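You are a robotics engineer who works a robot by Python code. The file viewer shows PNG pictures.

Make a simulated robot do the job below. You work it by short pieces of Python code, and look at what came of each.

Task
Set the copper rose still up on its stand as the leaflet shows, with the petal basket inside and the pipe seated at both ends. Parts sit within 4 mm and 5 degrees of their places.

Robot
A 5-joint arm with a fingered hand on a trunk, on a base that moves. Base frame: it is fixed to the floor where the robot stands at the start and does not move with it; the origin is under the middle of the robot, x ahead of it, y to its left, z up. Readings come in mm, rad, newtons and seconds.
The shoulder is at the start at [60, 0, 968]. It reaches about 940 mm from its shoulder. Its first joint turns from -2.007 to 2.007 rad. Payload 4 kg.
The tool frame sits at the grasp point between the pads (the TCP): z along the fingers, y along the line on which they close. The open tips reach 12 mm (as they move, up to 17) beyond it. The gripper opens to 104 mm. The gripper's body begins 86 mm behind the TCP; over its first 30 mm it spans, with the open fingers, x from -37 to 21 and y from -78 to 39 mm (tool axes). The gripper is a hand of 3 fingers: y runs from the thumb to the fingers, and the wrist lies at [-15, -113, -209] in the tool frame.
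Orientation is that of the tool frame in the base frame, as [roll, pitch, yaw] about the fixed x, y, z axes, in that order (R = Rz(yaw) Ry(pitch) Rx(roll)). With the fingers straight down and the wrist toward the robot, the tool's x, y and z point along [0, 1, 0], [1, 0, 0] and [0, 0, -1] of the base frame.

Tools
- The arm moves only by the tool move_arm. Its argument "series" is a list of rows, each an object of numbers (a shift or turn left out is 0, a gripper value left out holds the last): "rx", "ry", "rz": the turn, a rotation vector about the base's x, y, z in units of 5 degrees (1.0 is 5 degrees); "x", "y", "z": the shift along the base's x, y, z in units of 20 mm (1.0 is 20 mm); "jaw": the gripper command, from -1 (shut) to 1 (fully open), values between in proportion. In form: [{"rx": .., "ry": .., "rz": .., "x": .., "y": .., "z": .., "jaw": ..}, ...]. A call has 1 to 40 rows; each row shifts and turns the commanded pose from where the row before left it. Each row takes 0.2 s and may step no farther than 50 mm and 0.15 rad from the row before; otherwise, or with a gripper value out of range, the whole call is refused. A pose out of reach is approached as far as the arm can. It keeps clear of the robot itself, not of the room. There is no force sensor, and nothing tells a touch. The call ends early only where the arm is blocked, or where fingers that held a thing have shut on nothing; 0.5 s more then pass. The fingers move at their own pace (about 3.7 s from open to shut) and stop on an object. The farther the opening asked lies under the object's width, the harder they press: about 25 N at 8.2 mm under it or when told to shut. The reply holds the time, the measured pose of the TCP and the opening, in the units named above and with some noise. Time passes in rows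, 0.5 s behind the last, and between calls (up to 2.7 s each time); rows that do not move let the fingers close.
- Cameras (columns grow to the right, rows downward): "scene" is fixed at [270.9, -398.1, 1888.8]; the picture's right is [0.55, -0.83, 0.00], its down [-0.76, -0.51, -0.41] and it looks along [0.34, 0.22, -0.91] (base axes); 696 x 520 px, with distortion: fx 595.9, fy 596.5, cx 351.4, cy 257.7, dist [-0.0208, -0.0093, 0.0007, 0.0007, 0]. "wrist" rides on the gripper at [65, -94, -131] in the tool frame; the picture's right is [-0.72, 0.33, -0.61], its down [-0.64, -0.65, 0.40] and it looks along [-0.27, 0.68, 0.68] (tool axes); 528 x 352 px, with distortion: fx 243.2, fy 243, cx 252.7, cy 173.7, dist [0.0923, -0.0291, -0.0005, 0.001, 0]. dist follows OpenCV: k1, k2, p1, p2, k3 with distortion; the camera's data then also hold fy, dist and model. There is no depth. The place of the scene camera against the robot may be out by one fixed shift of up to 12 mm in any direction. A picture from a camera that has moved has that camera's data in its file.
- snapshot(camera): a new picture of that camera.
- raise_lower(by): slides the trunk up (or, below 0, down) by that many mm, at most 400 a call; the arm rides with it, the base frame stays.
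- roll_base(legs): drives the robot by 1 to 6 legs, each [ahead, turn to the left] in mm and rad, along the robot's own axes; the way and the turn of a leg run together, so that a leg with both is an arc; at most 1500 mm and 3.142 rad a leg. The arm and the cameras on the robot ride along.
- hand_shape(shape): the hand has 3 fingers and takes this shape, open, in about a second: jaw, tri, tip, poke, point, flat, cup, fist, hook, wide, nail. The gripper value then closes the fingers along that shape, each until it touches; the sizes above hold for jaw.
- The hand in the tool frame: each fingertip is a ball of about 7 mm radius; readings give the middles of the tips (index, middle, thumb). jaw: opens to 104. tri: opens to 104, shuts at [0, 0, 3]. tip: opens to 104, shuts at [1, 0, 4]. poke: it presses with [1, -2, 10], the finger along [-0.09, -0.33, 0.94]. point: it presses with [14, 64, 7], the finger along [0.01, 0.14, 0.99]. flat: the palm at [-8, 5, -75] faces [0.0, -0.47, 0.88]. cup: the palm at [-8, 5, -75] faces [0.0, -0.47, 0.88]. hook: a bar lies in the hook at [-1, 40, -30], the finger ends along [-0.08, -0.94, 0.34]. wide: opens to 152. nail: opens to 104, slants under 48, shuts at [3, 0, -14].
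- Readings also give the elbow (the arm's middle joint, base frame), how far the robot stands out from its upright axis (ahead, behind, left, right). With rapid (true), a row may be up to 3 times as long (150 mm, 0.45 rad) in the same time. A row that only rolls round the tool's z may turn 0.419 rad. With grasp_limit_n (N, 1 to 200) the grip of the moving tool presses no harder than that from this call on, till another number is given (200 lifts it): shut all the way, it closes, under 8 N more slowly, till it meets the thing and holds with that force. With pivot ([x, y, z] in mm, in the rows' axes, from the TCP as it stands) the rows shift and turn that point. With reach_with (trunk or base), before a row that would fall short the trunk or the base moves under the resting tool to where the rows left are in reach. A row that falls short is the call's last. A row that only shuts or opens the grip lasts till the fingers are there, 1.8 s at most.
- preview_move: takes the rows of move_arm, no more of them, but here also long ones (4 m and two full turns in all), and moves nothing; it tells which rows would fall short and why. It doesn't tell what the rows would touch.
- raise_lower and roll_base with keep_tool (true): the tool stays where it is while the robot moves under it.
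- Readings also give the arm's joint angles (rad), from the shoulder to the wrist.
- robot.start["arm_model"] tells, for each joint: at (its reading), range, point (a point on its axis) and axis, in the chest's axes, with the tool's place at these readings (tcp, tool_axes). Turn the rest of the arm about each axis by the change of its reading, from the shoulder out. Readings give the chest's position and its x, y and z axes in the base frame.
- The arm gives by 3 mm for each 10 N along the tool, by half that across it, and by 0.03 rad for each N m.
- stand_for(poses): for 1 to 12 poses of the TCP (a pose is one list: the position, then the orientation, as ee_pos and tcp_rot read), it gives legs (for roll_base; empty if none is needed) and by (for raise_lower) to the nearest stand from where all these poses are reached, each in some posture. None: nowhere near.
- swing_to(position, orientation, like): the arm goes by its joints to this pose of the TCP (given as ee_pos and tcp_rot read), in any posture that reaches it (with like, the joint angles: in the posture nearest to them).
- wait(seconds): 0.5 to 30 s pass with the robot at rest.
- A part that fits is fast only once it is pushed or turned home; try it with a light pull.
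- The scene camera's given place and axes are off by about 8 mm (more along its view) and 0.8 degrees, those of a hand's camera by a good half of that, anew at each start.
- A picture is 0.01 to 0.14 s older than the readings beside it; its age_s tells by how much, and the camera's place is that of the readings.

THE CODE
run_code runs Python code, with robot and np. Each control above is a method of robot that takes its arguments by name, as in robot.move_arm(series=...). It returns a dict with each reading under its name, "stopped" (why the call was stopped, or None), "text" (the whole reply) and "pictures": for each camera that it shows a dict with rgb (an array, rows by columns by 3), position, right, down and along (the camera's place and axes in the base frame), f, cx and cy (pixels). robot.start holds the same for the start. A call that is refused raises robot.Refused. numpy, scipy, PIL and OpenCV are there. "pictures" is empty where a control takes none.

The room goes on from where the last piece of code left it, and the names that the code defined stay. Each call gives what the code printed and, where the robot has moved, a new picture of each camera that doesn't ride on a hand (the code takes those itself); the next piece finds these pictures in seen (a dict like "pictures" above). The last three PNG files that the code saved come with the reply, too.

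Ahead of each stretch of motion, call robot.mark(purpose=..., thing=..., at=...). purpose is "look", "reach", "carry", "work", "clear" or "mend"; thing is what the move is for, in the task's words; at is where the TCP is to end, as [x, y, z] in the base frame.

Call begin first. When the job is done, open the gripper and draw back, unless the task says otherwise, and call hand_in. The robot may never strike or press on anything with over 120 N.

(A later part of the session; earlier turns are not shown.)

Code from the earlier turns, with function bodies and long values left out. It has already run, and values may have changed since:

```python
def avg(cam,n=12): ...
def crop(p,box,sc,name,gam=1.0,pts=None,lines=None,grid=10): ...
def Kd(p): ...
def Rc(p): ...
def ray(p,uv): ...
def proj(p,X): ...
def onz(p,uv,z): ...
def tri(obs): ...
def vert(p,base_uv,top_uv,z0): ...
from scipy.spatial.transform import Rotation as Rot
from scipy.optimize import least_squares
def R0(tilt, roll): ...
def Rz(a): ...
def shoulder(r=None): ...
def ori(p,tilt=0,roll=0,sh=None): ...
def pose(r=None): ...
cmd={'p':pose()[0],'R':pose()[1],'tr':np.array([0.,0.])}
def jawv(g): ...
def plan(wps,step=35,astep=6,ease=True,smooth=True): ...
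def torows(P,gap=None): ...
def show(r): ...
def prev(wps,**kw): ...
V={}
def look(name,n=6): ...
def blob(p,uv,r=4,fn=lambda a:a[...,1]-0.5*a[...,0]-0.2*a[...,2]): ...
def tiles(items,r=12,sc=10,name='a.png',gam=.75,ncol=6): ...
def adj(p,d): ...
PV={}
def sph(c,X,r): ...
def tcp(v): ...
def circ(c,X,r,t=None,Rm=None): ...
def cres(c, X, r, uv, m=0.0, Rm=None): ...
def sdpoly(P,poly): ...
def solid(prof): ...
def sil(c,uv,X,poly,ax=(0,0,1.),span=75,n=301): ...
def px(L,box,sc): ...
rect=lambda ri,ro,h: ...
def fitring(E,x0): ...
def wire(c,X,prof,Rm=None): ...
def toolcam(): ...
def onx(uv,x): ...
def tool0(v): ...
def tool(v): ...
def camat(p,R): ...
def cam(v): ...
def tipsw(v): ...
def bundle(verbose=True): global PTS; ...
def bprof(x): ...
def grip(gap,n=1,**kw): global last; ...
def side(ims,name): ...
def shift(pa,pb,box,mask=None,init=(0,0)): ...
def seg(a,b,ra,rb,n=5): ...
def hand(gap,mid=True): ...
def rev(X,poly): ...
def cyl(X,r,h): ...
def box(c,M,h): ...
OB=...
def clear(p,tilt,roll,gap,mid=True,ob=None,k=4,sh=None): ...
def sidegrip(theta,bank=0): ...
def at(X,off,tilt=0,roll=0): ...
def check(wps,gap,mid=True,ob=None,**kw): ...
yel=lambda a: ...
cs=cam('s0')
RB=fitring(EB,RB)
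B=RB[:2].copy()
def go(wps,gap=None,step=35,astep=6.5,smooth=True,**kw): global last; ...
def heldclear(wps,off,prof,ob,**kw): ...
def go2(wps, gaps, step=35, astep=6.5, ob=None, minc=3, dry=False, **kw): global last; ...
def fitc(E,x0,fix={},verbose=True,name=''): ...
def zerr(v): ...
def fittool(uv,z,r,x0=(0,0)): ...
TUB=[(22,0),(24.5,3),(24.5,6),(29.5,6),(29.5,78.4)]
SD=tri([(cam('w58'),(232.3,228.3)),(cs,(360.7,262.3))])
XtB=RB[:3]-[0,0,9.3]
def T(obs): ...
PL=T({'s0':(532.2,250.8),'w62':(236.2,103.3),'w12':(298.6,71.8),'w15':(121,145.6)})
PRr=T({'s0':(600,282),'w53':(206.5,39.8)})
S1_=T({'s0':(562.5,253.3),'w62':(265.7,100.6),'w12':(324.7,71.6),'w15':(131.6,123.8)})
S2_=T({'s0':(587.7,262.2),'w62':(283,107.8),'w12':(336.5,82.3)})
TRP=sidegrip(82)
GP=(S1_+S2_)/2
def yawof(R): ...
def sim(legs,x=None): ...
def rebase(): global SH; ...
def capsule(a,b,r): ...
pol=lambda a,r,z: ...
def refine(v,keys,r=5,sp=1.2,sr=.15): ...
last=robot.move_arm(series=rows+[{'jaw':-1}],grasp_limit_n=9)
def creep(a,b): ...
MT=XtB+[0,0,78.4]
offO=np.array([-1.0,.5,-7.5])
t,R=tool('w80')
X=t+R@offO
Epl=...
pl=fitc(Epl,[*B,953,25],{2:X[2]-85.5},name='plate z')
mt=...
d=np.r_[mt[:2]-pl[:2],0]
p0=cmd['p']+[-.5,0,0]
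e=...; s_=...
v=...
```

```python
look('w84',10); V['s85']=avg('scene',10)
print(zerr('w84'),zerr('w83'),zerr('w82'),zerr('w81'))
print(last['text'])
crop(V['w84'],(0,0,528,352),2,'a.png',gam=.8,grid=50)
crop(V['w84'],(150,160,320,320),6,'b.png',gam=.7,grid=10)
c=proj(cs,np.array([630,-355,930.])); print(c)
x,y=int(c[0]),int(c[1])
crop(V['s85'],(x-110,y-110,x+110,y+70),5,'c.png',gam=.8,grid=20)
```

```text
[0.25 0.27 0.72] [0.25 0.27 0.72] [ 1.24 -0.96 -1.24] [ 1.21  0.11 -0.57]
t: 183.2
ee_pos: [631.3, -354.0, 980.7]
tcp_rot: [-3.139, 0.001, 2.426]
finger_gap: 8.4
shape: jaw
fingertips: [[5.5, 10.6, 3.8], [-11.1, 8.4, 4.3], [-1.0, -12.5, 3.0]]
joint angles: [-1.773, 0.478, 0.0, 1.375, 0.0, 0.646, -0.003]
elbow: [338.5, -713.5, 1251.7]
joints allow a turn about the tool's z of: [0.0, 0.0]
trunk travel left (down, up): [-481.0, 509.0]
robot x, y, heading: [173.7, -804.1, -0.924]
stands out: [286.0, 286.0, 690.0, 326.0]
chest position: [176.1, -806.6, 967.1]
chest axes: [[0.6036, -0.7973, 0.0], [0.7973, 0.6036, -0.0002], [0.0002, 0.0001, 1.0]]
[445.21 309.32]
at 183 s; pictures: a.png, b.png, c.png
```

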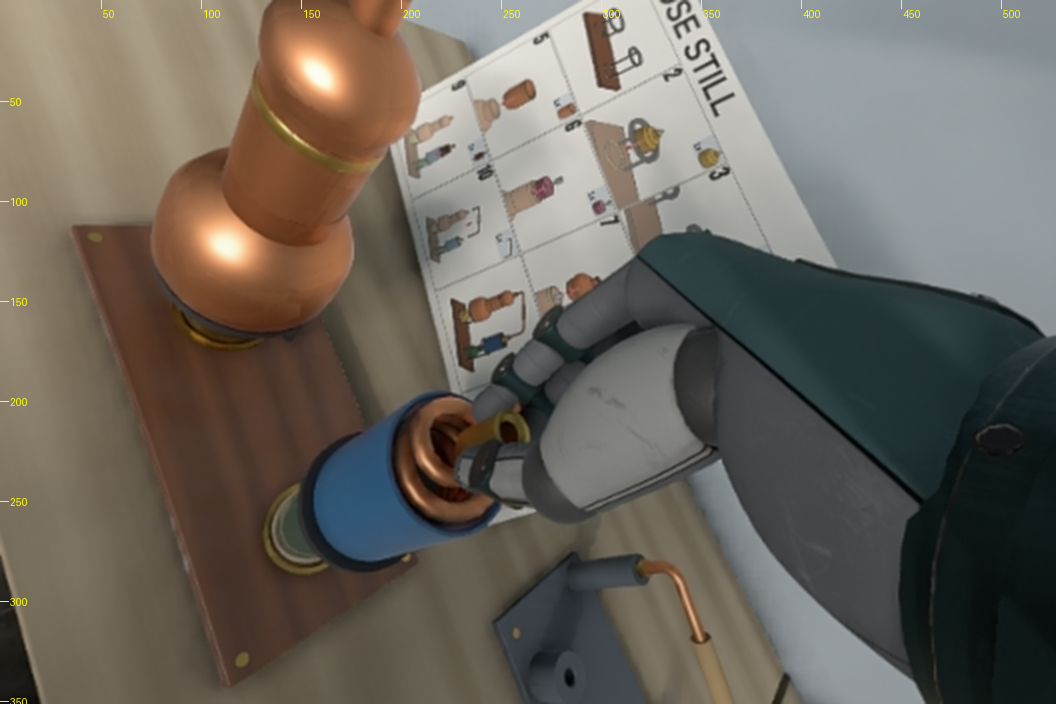

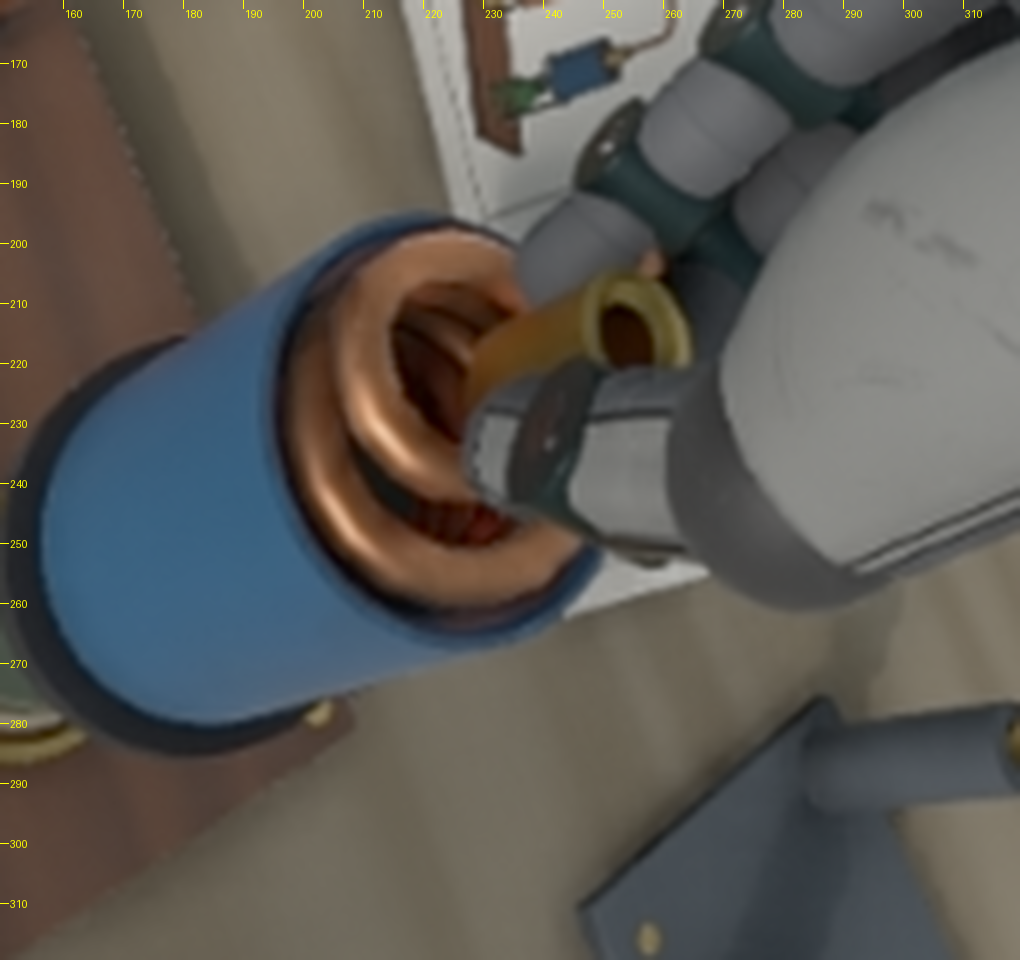

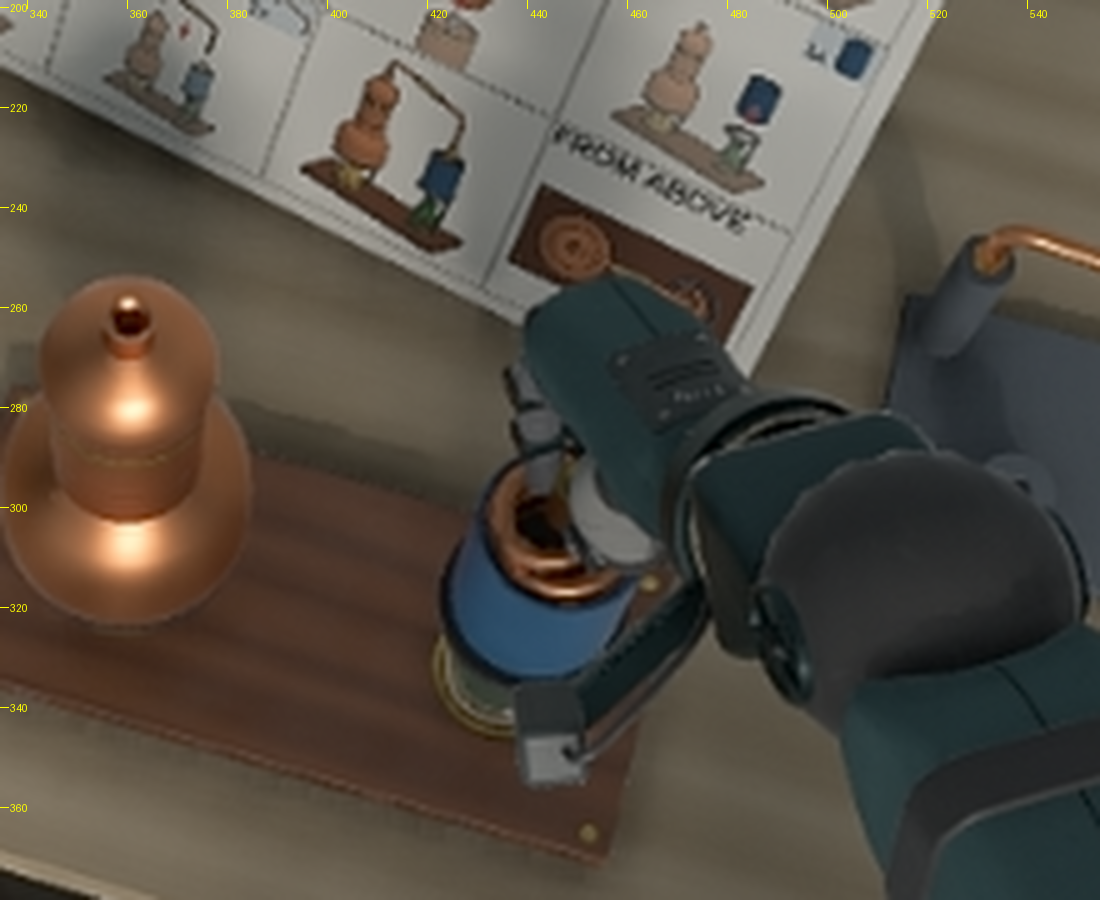

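```python
robot.mark(purpose='carry',thing='coil',at=[630.0,-355.1,966.5])
go([[630.0,-355.1,979.8],[630.0,-355.1,975.3]],step=2.0,smooth=False)
look('w85',8); print(zerr('w85')); creep('w84','w85')
print(tool('w85')[0],tool('w84')[0])
side([crop(V[v],(150,160,320,320),4,None,gam=.7,grid=10) for v in('w84','w85')],'b.png')
```

```text
stop: None t 184.5 pos [ 631.5 -354.7  973.7] err [ 1.5  0.4 -1.6] rot err deg [-0.14 -0.11  0.25] gap 8.4 tips [[5.5, 10.6, 3.8], [-11.1, 8.4, 4.3], [-1.0, -12.5, 3.0]] q [-1.772, 0.476, 0.0, 1.393, 0.0, 0.628, -0.005] chest [176.1, -806.5, 967.1] base [173.7, -804.1, -0.924]
[ 1.57  0.2  -0.96]
w84 w85 top [0.06 0.11] base [ 3.87 -2.82] index [ 0.04 -0.04] thumb [-0.05 -0.05]
[ 631.05 -354.97  974.46] [ 630.64 -353.47  979.58]
at 184 s; pictures: scene, b.png
```

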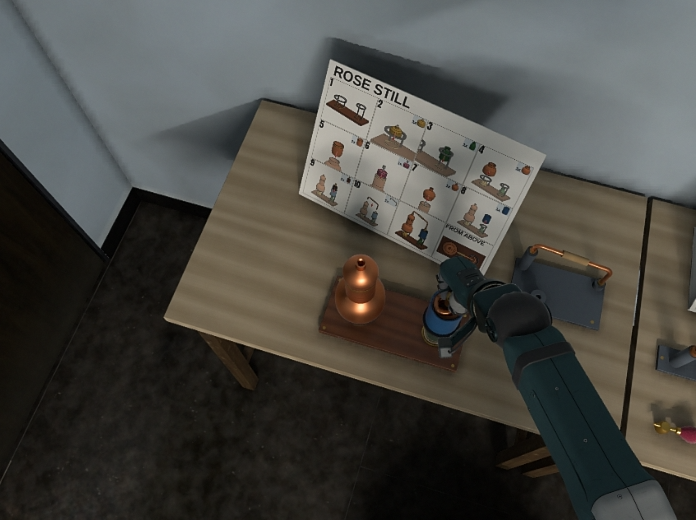

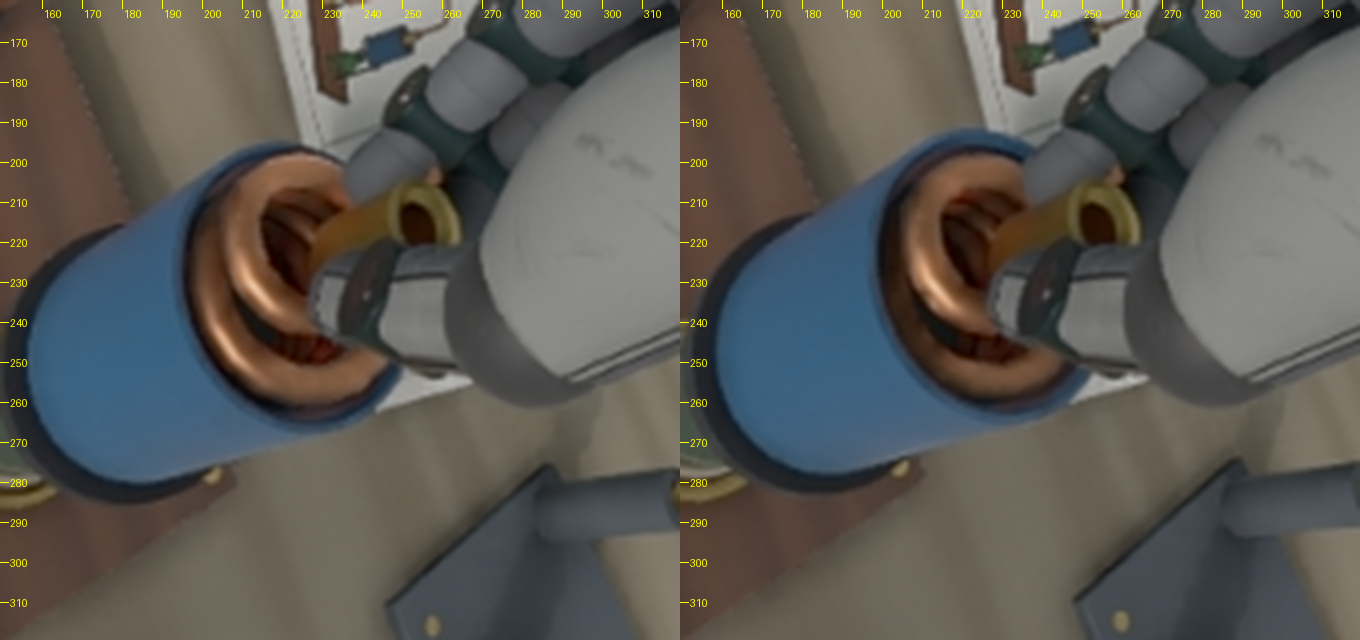

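```python
go([[629.6,-355.3,966.0]],step=3.0)
look('w86',8); print(zerr('w86')); creep('w85','w86')
print(tool('w86')[0],tool('w85')[0])
side([crop(V[v],(150,160,320,320),4,None,gam=.7,grid=10) for v in('w85','w86')],'b.png')
```

```text
stop: None t 185.6 pos [ 629.5 -355.1  966.9] err [-0.1  0.2  0.9] rot err deg [-0.   -0.23  0.01] gap 8.1 tips [[5.5, 10.6, 3.8], [-11.1, 8.6, 2.9], [-1.0, -12.5, 3.0]] q [-1.773, 0.476, 0.0, 1.414, 0.0, 0.604, -0.003] chest [175.7, -806.8, 967.2] base [173.7, -804.1, -0.924]
[-0.19  0.26  1.53]
w85 w86 top [ 0.06 -0.06] base [ 5.5  -2.59] index [0.   0.19] thumb [-0.13  0.29]
[ 629.47 -355.12  966.82] [ 631.05 -354.97  974.46]
at 186 s; pictures: scene, b.png
```

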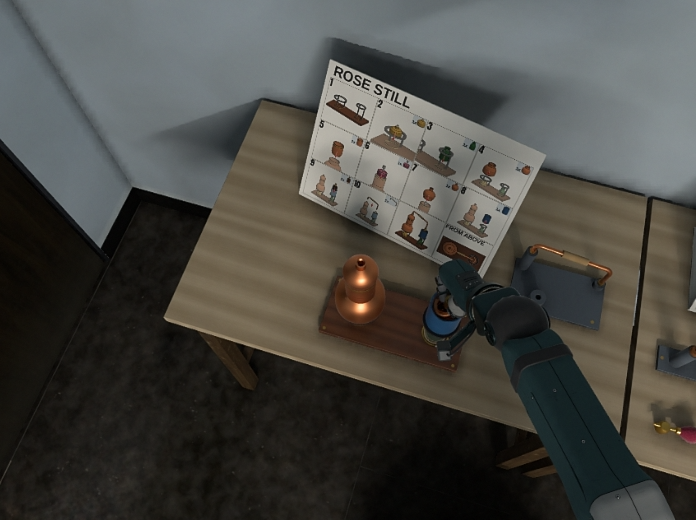

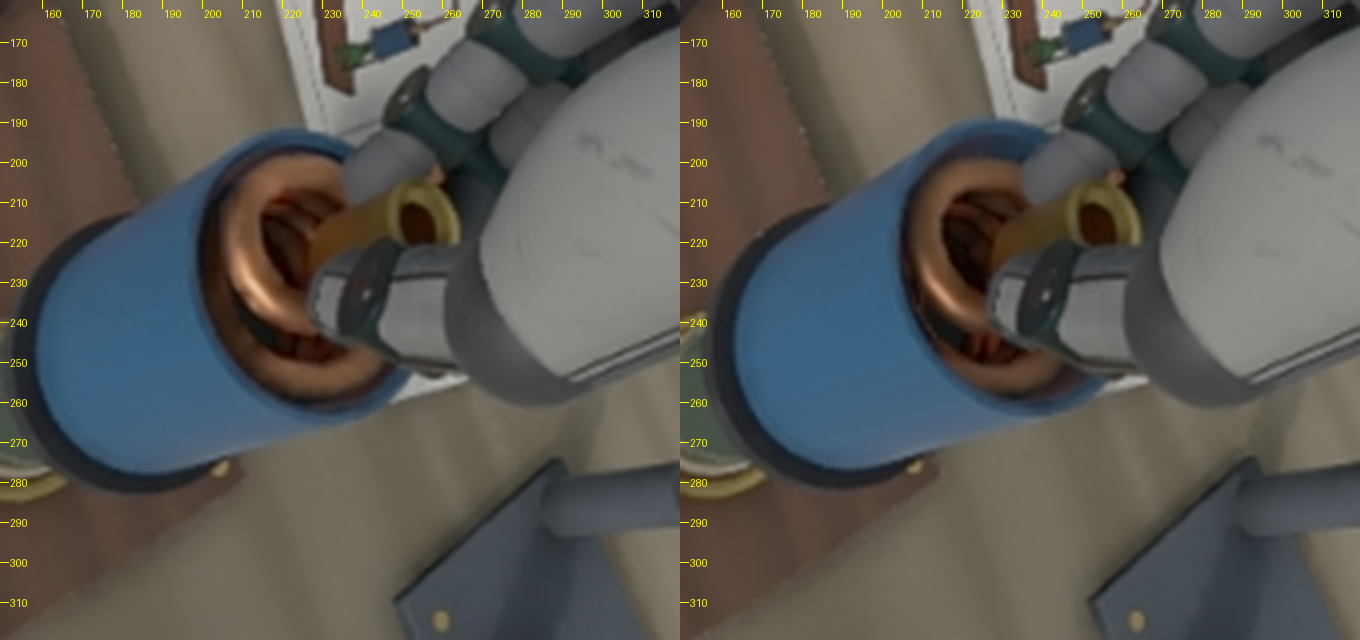

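```python
robot.mark(purpose='clear',thing='coil',at=[629.6,-355.3,1005])
grip(30)
look('w87',8)
go([[629.6,-355.3,1005]],gap=34,step=20)
look('w88',8)
side([crop(V[v],(130,160,300,320),4,None,gam=.7,grid=10) for v in('w87','w88')],'b.png')
print(OB.keys(), PL,PRr,GP,S1_,S2_,TRP)
```

```text
stop: None t 186.7 pos [ 631.  -355.2  963.6] err [ 1.4  0.1 -2.4] rot err deg [-0.01 -0.07  0.12] gap 31.1 tips [[5.7, 23.0, 3.9], [-10.8, 21.8, 2.9], [0.4, -23.3, 3.2]] q [-1.772, 0.478, 0.0, 1.417, 0.0, 0.6, -0.003] chest [176.2, -806.6, 967.1] base [173.7, -804.1, -0.924]
stop: None t 187.8 pos [ 632.2 -353.7 1004.6] err [ 2.6  1.6 -0.4] rot err deg [-0.09 -0.15  0.12] gap 34.4 tips [[5.3, 23.9, 4.2], [-11.2, 23.2, 3.0], [-0.1, -24.7, 2.7]] q [-1.772, 0.466, 0.0, 1.325, 0.0, 0.707, -0.005] chest [176.2, -806.5, 967.1] base [173.7, -804.1, -0.924]
dict_keys(['table', 'board', 'ringA', 'ringB', 'goldA', 'goldB', 'leaflet', 'leg0', 'leg1', 'leg2', 'leg3', 'pot', 'burner', 'flask', 'col', 'dome', 'tub', 'pipe']) [ 848.83 -432.88  860.82] [ 890.48 -577.51  805.75] [ 870.14 -507.02  875.4 ] [ 864.13 -482.65  878.8 ] [ 876.15 -531.39  872.  ] [ 0.73 13.15]
at 188 s; pictures: scene, b.png
```

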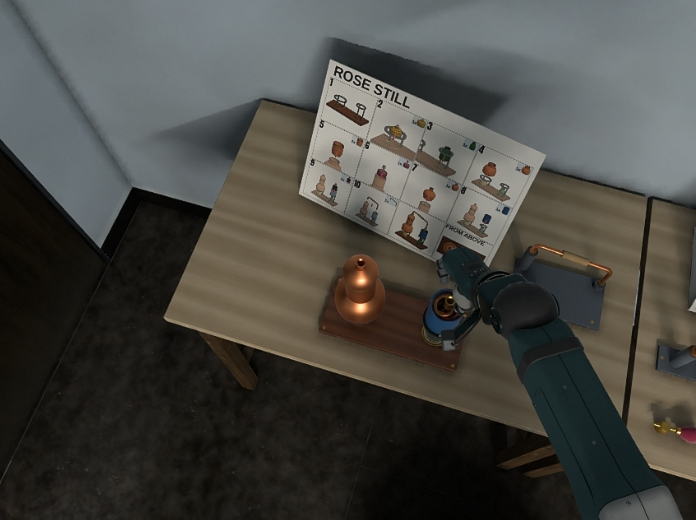

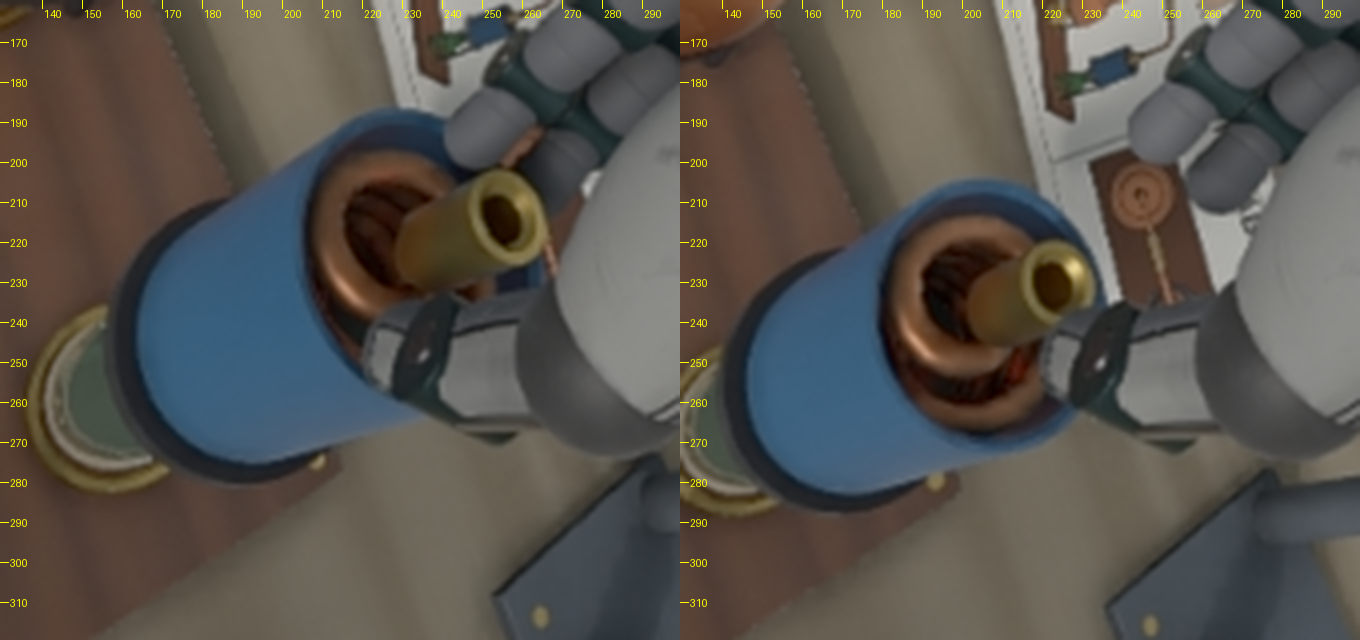

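```python
V['s88']=avg('scene',12)
for v in('w87','w88'):
    try: refine(v,['FL','FR','hL'])
    except Exception as e: print(e)
b1=(238,195,272,229); b2=(206,213,240,247); 
c=proj(cs,np.array([630.2,-355.3,974.])); print(c); b3=(int(c[0])-12,int(c[1])-12,int(c[0])+12,int(c[1])+12)
side([crop(V['w87'],b1,14,None,gam=.7,grid=5,lines=[circ(cam('w87'),[630.2,-355.3,974],8.5)]),crop(V['w88'],b2,14,None,gam=.7,grid=5,lines=[circ(cam('w88'),[630.2,-355.3,974],8.5)]),crop(V['s88'],b3,20,None,gam=.7,grid=5,lines=[circ(cs,[630.2,-355.3,974],8.5)])],'b.png')
crop(V['w88'],(0,0,528,352),2,'a.png',gam=.8,grid=50,pts=[proj(cam('w88'),x) for x in (PL,S1_,SD)])
```

```text
w87 refined [ 0.19 -1.18 -0.05 -0.13 -0.06  0.09] [-0.23  0.21  0.12 -0.2   0.17  0.21]
w88 refined [ 1.15 -0.33 -0.08 -0.07 -0.1   0.07] [-0.14  0.2   0.15 -0.21  0.09  0.14]
[449.37 300.54]
Traceback (most recent call last):
  File "code93", line 8, in <module>
    crop(V['w88'],(0,0,528,352),2,'a.png',gam=.8,grid=50,pts=[proj(cam('w88'),x) for x in (PL,S1_,SD)])
                                                              ~~~~^^^^^^^^^^^^^^
  File "code3", line 11, in proj
    X=np.array(X,float); Y=(X.reshape(-1,3)-p['position'])@Rc(p)
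ValueError: setting an array element with a sequence. The requested array has an inhomogeneous shape after 1 dimensions. The detected shape was (2,) + inhomogeneous part.
at 188 s; pictures: b.png
```

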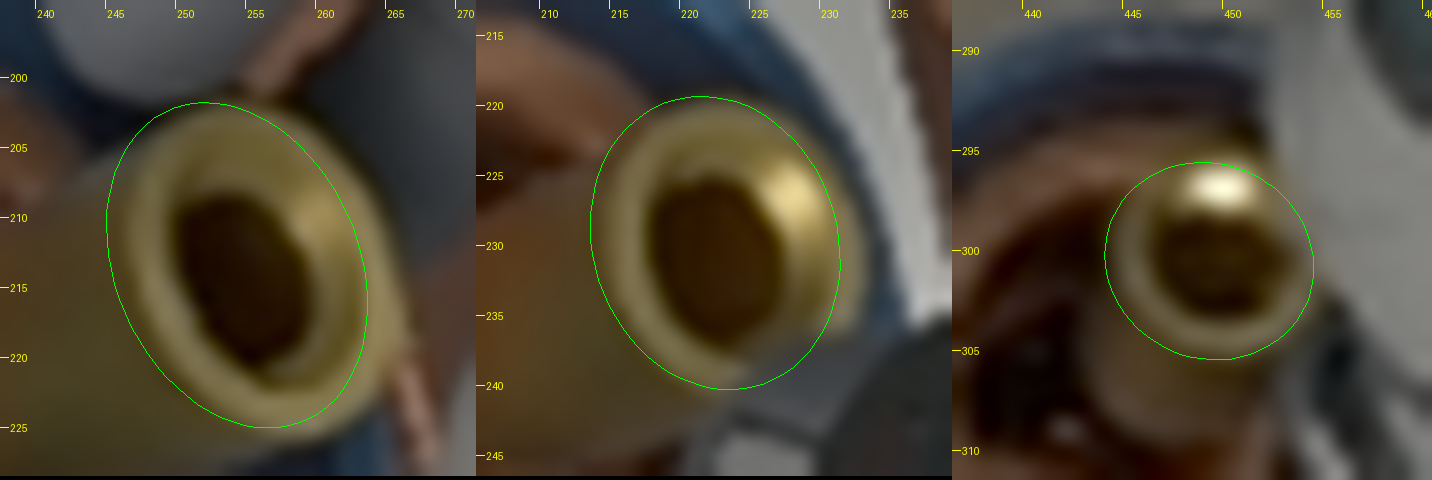

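```python
X0=np.array([630.2,-355.3,974.])
SC=T({'w87':proj(cam('w87'),X0)+[1.7,.5],'w88':proj(cam('w88'),X0)+[1.5,.2],'s88':proj(cs,X0)+[.3,-.25]})
SDm=np.array([588.0,-210.0,1029.0]); print(SC-SDm,np.linalg.norm((SC-SDm)[:2]),np.degrees(np.arctan2(*(SC-SDm)[1::-1])))
crop(V['w88'],(0,0,528,352),2,'a.png',gam=.8,grid=50,pts=[proj(cam('w88'),x) for x in (PL,S1_,SDm)])
R=ori(GP,*TRP); print(R,yawof(R))
d=(S2_-S1_)/np.linalg.norm(S2_-S1_); print(R.T@d)
c=proj(cs,GP); x,y=int(c[0]),int(c[1])
crop(V['s88'],(x-70,y-30,x+50,y+70),9,'c.png',gam=.8,grid=10,pts=[proj(cs,x) for x in (PL,PRr,S1_,S2_,GP)])
```

```text
[ 630.51 -355.82  975.3 ] [[-0.1, -0.3], [-0.2, 0.0], [0.2, -0.0]]
[  42.51 -145.82  -53.7 ] 151.89337607442775 -73.74789473288479
[[-0.27  0.96 -0.04]
 [ 0.95  0.27  0.13]
 [ 0.14 -0.   -0.99]] 15.616617453856596
[-1.   -0.03 -0.  ]
at 188 s; pictures: a.png, c.png
```

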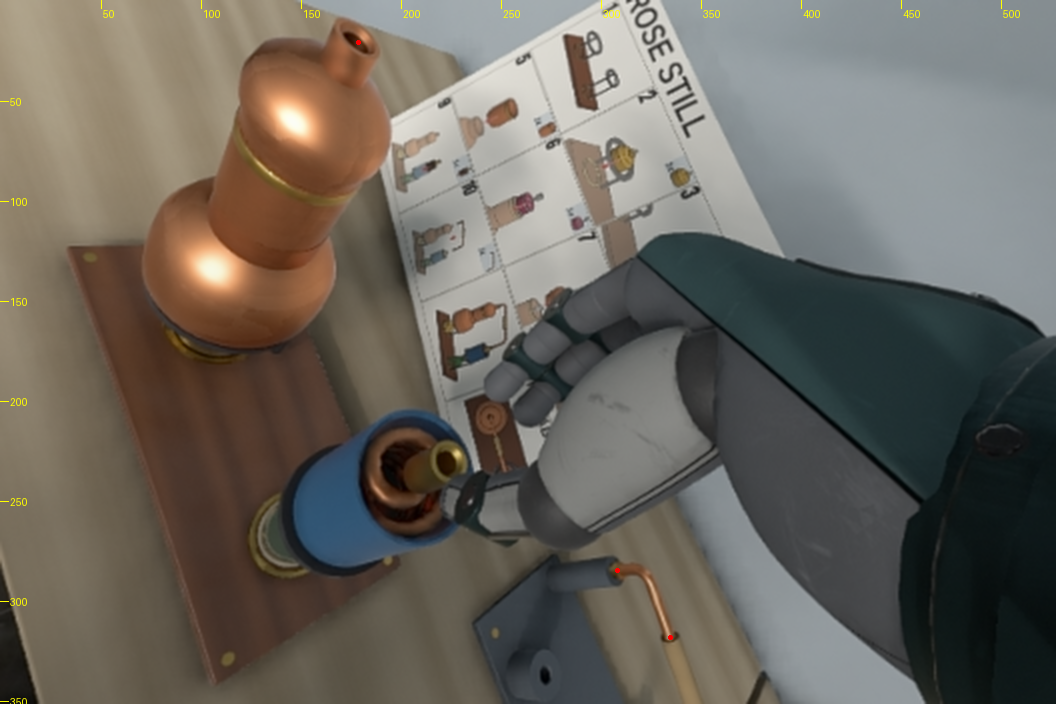

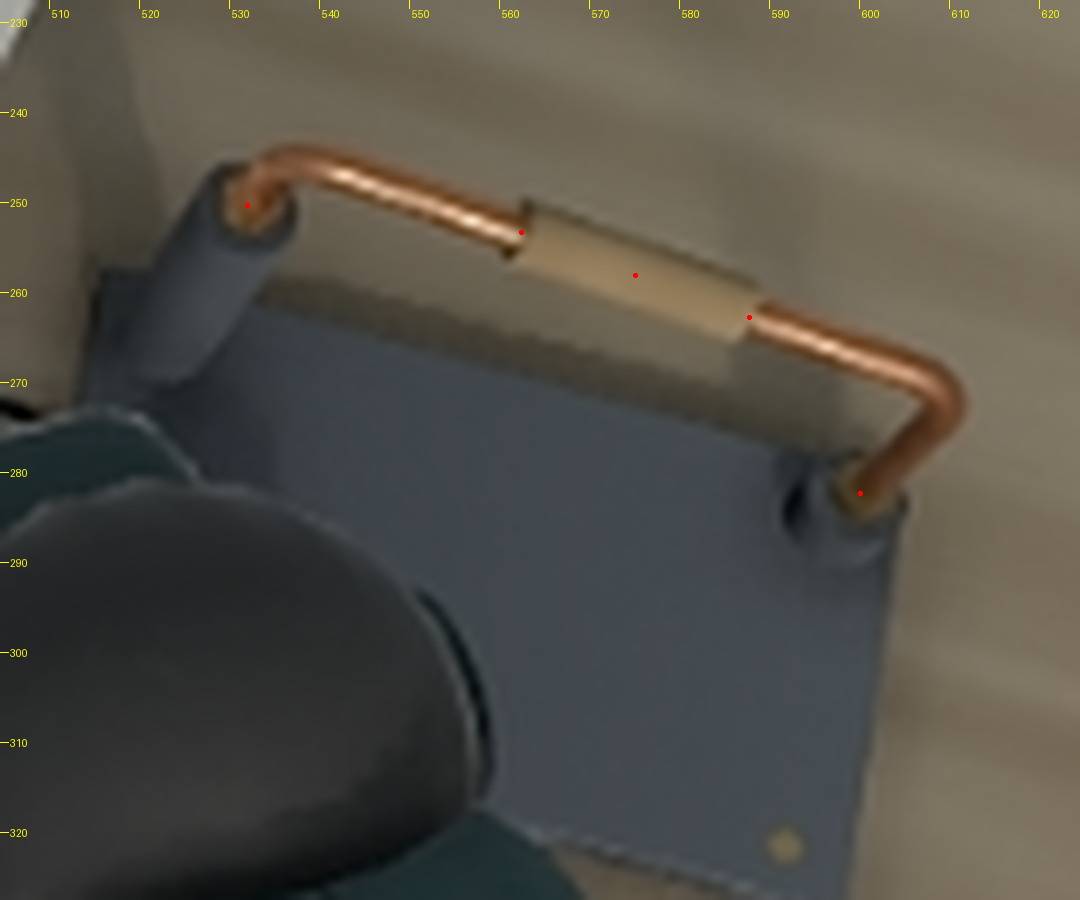

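```python
def fit_tr(p,Rw,sh=None,w=(1,1,1),x0=None):
    s=least_squares(lambda x:np.degrees(Rot.from_matrix(ori(p,x[0],x[1],sh)@Rw.T).as_rotvec())*w,TRP if x0 is None else x0); return s.x,s.fun/w
for r_ in (13.15,12.8,12.55): print(r_,yawof(ori(GP,.7,r_)),ori(GP,.7,r_)[2])
TRP2=np.array([.68,12.55])
OFFP=np.array([2.0,0,3.3])
pg=at(GP,OFFP,*TRP2); Rg=ori(pg,*TRP2); print(pg,yawof(Rg))
ph=pg+[0,0,38]
wps=[[700,-415,1005,.2,4],[840,-498,950,.6,11],[*ph,*TRP2]]
go2(wps,lambda i,q:40,dry=True)
check(wps,40)
robot.mark(purpose='reach',thing='pipe',at=[float(x) for x in pg])
go2(wps,lambda i,q:40)
look('w89',8); V['s89']=avg('scene',8); print(zerr('w89'))
crop(V['w89'],(0,0,528,352),2,'a.png',gam=.8,grid=50,pts=[proj(cam('w89'),x) for x in (PL,S1_,S2_,PRr)])
crop(V['w89'],(150,120,300,352),5,'b.png',gam=.7,grid=10,pts=[proj(cam('w89'),x) for x in (PL,S1_,S2_,PRr,GP)])
```

```text
13.15 15.612845608403346 [ 0.14 -0.   -0.99]
12.8 15.904333550318615 [ 0.14  0.   -0.99]
12.55 16.112664324309055 [ 0.13  0.   -0.99]
[ 870.81 -509.34  878.41] 15.929030028205903
10 [((32.8, 'index', 'pipe'), 9, 40), ((38.9, 'index', 'pipe'), 8, 40), ((45.3, 'index', 'tub'), 0, 40), ((52.4, 'index', 'tub'), 1, 40)]
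(32.8, 'index', 'pipe') [871.0, -509.0, 916.0, 1.0, 13.0]
(45.2, 'middle', 'tub') [633.0, -358.0, 1005.0, 0.0, 0.0]
(45.3, 'index', 'tub') [638.0, -364.0, 1005.0, 0.0, 1.0]
(58.7, 'thumb', 'tub') [680.0, -400.0, 1005.0, 0.0, 3.0]
(79.9, 'middle', 'pipe') [800.0, -478.0, 974.0, 0.0, 9.0]
10 [((32.8, 'index', 'pipe'), 9, 40), ((38.9, 'index', 'pipe'), 8, 40), ((45.3, 'index', 'tub'), 0, 40), ((52.4, 'index', 'tub'), 1, 40)]
stop: None t 190.3 pos [ 873.7 -510.7  911.7] err [ 2.89 -1.36 -4.71] rot err deg [-0.45  0.27 -0.11] gap 39.2 tips [[6.0, 27.2, 4.4], [-11.4, 27.8, 3.6], [0.7, -28.1, 3.1]] q [-1.372, 0.824, 0.0, 1.0, 0.0, 0.667, 0.215] chest [176.1, -806.6, 967.1] base [173.7, -804.1, -0.924]
[ 3.04 -1.94 -3.32]
at 190 s; pictures: scene, a.png, b.png
```

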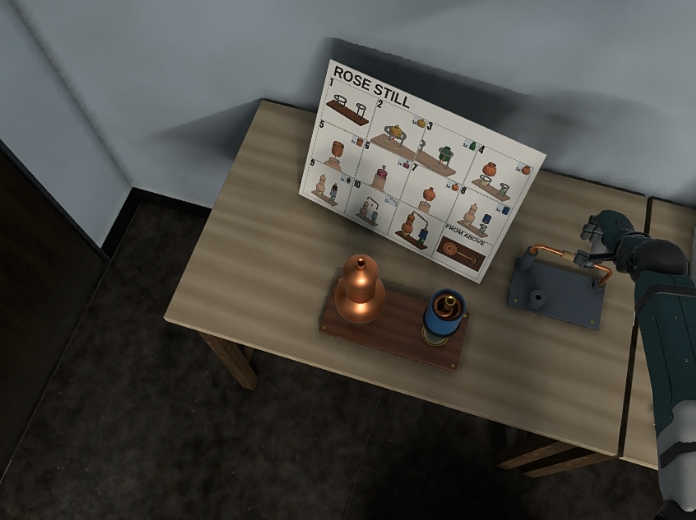

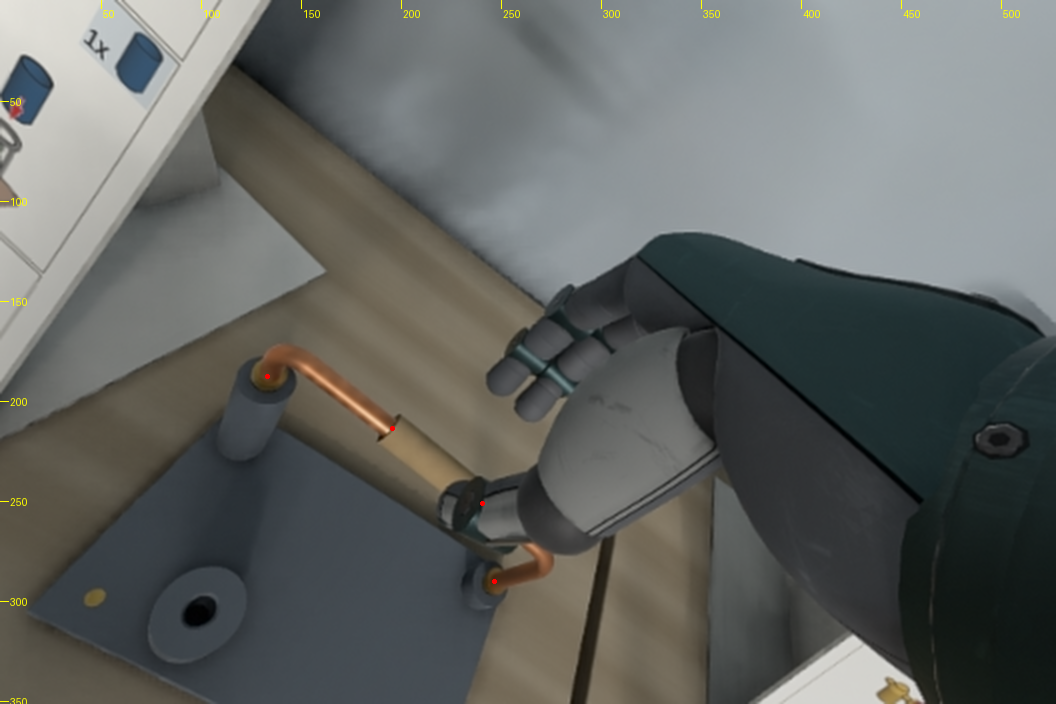

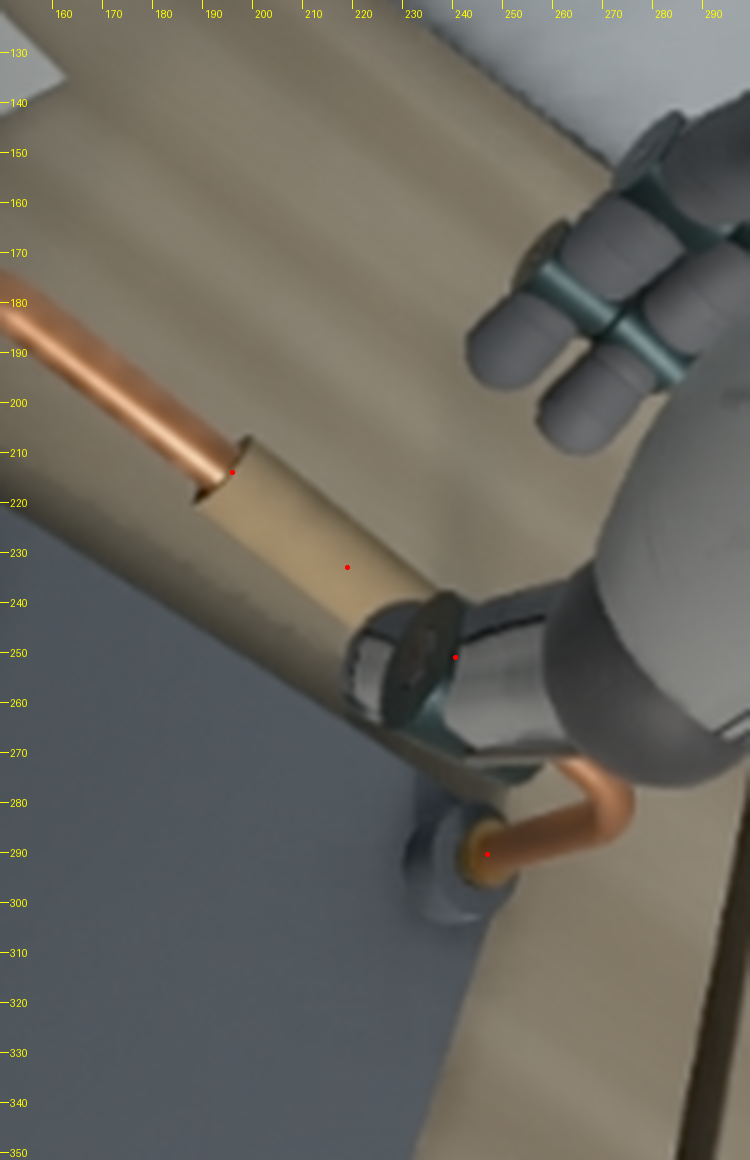

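```python
go([[*(pg+[-1.2,0.3,1.3]),*TRP2]],gap=30,step=14)
look('w90',8); print(zerr('w90'))
p,R=tool('w90'); print('GP in tool',R.T@(GP-p),'S1',R.T@(S1_-p),'S2',R.T@(S2_-p),'PL',R.T@(PL-p),'PR',R.T@(PRr-p))
crop(V['w90'],(110,110,330,320),5,'b.png',gam=.7,grid=10,pts=[proj(cam('w90'),x) for x in (PL,S1_,S2_,PRr,GP)])
```

```text
stop: None t 191.5 pos [ 871.1 -509.9  878.4] err [ 1.49 -0.86 -1.31] rot err deg [-0.34  0.31 -0.06] gap 28.2 tips [[7.0, 22.4, 4.5], [-11.6, 20.9, 3.9], [0.0, -22.0, 3.4]] q [-1.374, 0.84, 0.0, 1.068, 0.0, 0.581, 0.218] chest [176.1, -806.6, 967.1] base [173.7, -804.1, -0.924]
[ 1.55 -0.65 -1.05]
GP in tool [2.04 0.22 3.7 ] S1 [27.35  1.13  3.59] S2 [-23.27  -0.7    3.81] PL [76.63  0.19 28.19] PR [-79.77   0.65  63.21]
at 191 s; pictures: scene, b.png
```

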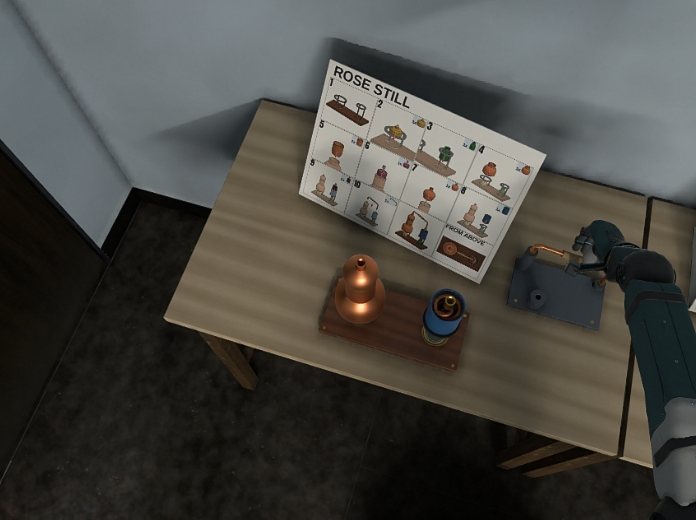

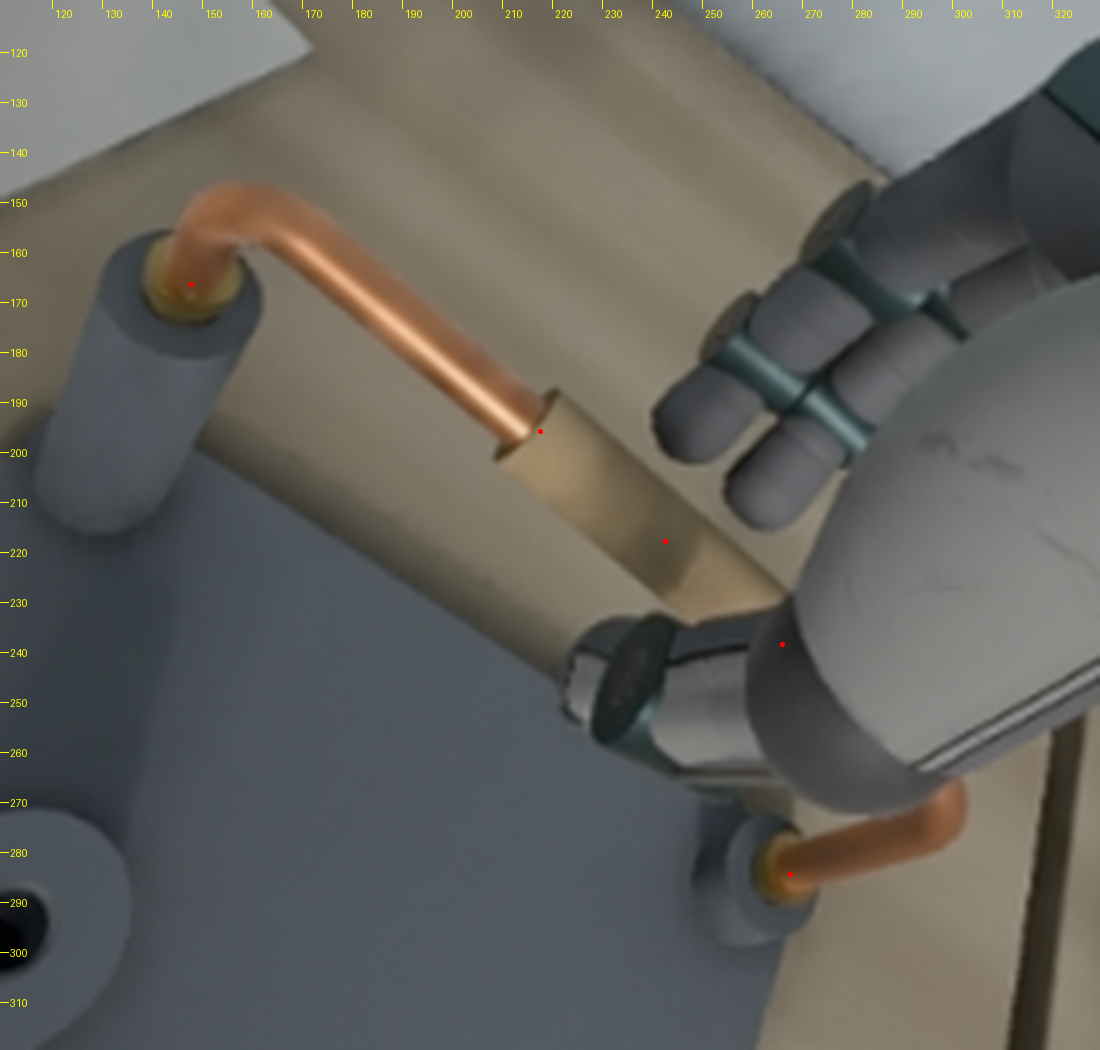

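```python
last=robot.move_arm(series=[{'jaw':-1}],grasp_limit_n=14); show(last)
look('w91',8); print(zerr('w91'))
BX={'bendL':(145,143,180,165),'S1':(205,183,226,205),'bendR':(285,268,306,285),'ferL':(138,157,159,176),'ferR':(258,273,275,293)}
def pcreep(a,b,keys=('bendL','S1','bendR','ferL','ferR')): print(a,b,{k:np.round(shift(V[a],V[b],BX[k])[0][:2],2).tolist() for k in keys})
pcreep('w90','w91')
crop(V['w91'],(110,110,330,320),5,'b.png',gam=.7,grid=10,pts=[proj(cam('w91'),x) for x in (PL,S1_,S2_,PRr,GP)])
```

```text
stop: None t 193.0 pos [ 871.2 -509.5  877.9] err [ 1.59 -0.46 -1.81] rot err deg [-0.16  0.3  -0.01] gap 9.8 tips [[6.2, 8.5, 4.5], [-10.9, 9.6, 4.0], [-0.3, -13.7, 2.8]] q [-1.374, 0.841, 0.0, 1.066, 0.0, 0.583, 0.218] chest [176.2, -806.5, 967.1] base [173.7, -804.1, -0.924]
[ 1.56 -0.25 -1.58]
w90 w91 {'bendL': [-0.43, 0.67], 'S1': [-0.12, 1.71], 'bendR': [0.12, 2.99], 'ferL': [0.49, -0.1], 'ferR': [0.51, 0.59]}
at 193 s; pictures: scene, b.png
```

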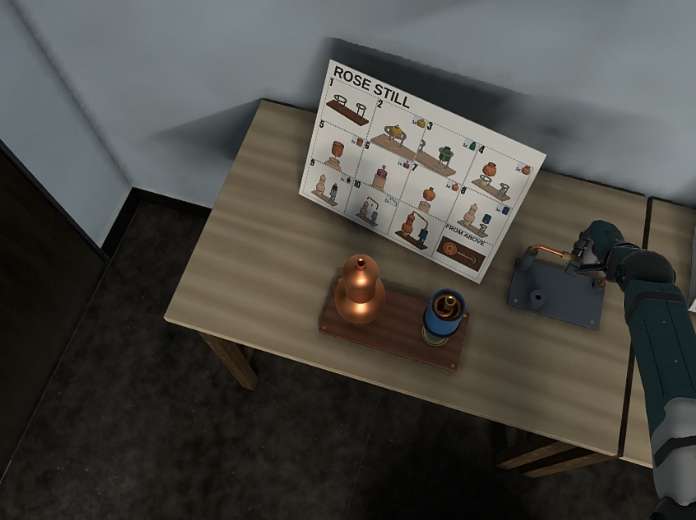

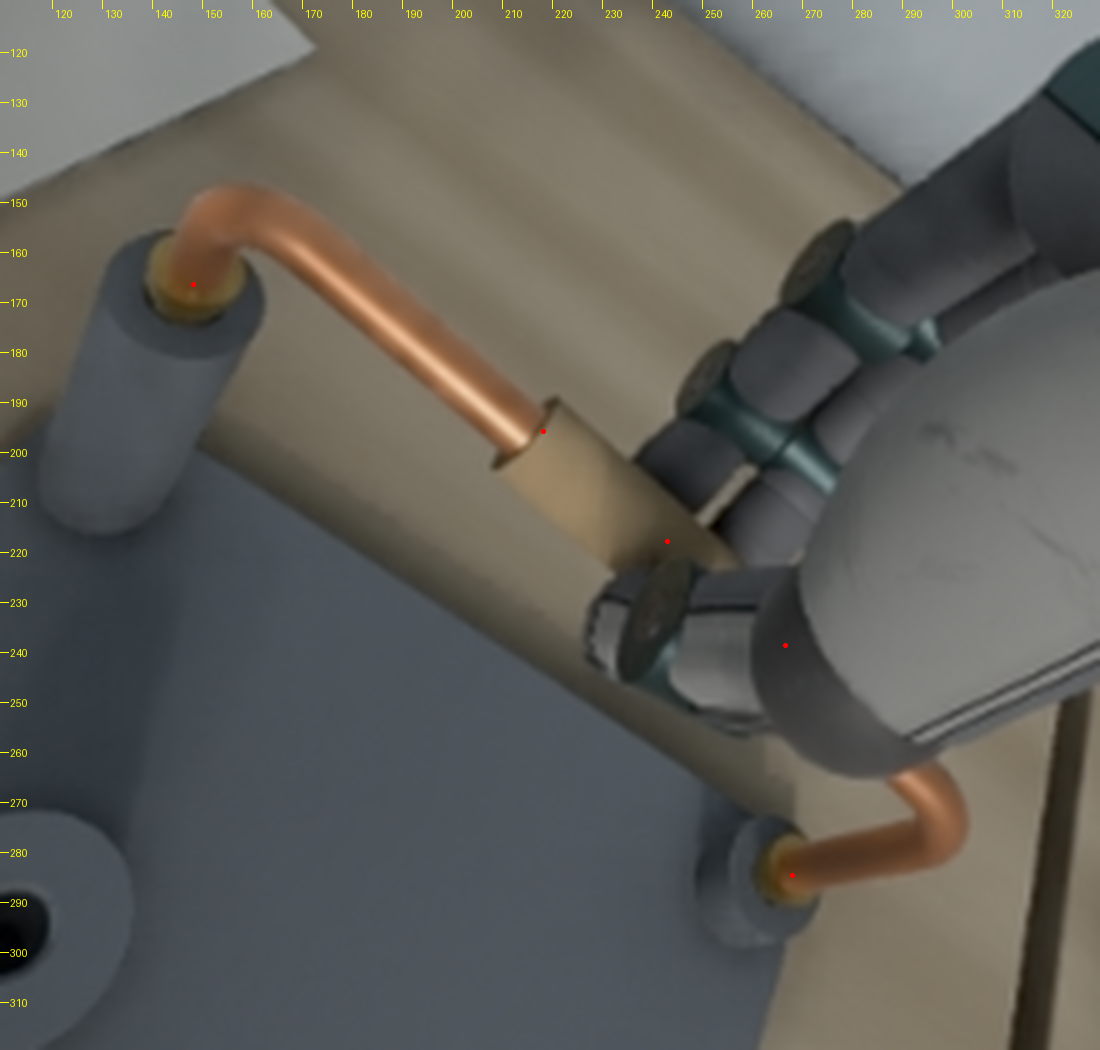

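```python
tgt=pg+(SDm-PL)
robot.mark(purpose='carry',thing='pipe',at=[float(x) for x in tgt])
p1=cmd['p'].copy()
go([[*(p1+[.3,.1,8])],[*(p1+[0,0,42])]],step=8)
look('w92',10); V['s92']=avg('scene',10); print(zerr('w92'))
pcreep('w91','w92')
crop(V['w92'],(110,110,330,320),5,'b.png',gam=.7,grid=10)
c=proj(cs,GP); x,y=int(c[0]),int(c[1])
crop(V['s92'],(x-70,y-50,x+70,y+50),8,'c.png',gam=.8,grid=10)
```

```text
stop: None t 194.9 pos [ 870.7 -508.9  922.7] err [1.09 0.14 0.99] rot err deg [-0.1   0.31 -0.01] gap 9.4 tips [[6.2, 8.5, 4.5], [-10.2, 10.2, 4.1], [-0.3, -13.7, 2.8]] q [-1.377, 0.81, 0.0, 1.0, 0.0, 0.679, 0.22] chest [176.3, -806.5, 967.1] base [173.7, -804.1, -0.924]
[0.04 0.35 0.21]
w91 w92 {'bendL': [1.57, 0.7], 'S1': [-0.36, -0.6], 'bendR': [-1.24, -0.26], 'ferL': [3.81, -5.46], 'ferR': [1.81, 0.23]}
at 195 s; pictures: scene, b.png, c.png
```

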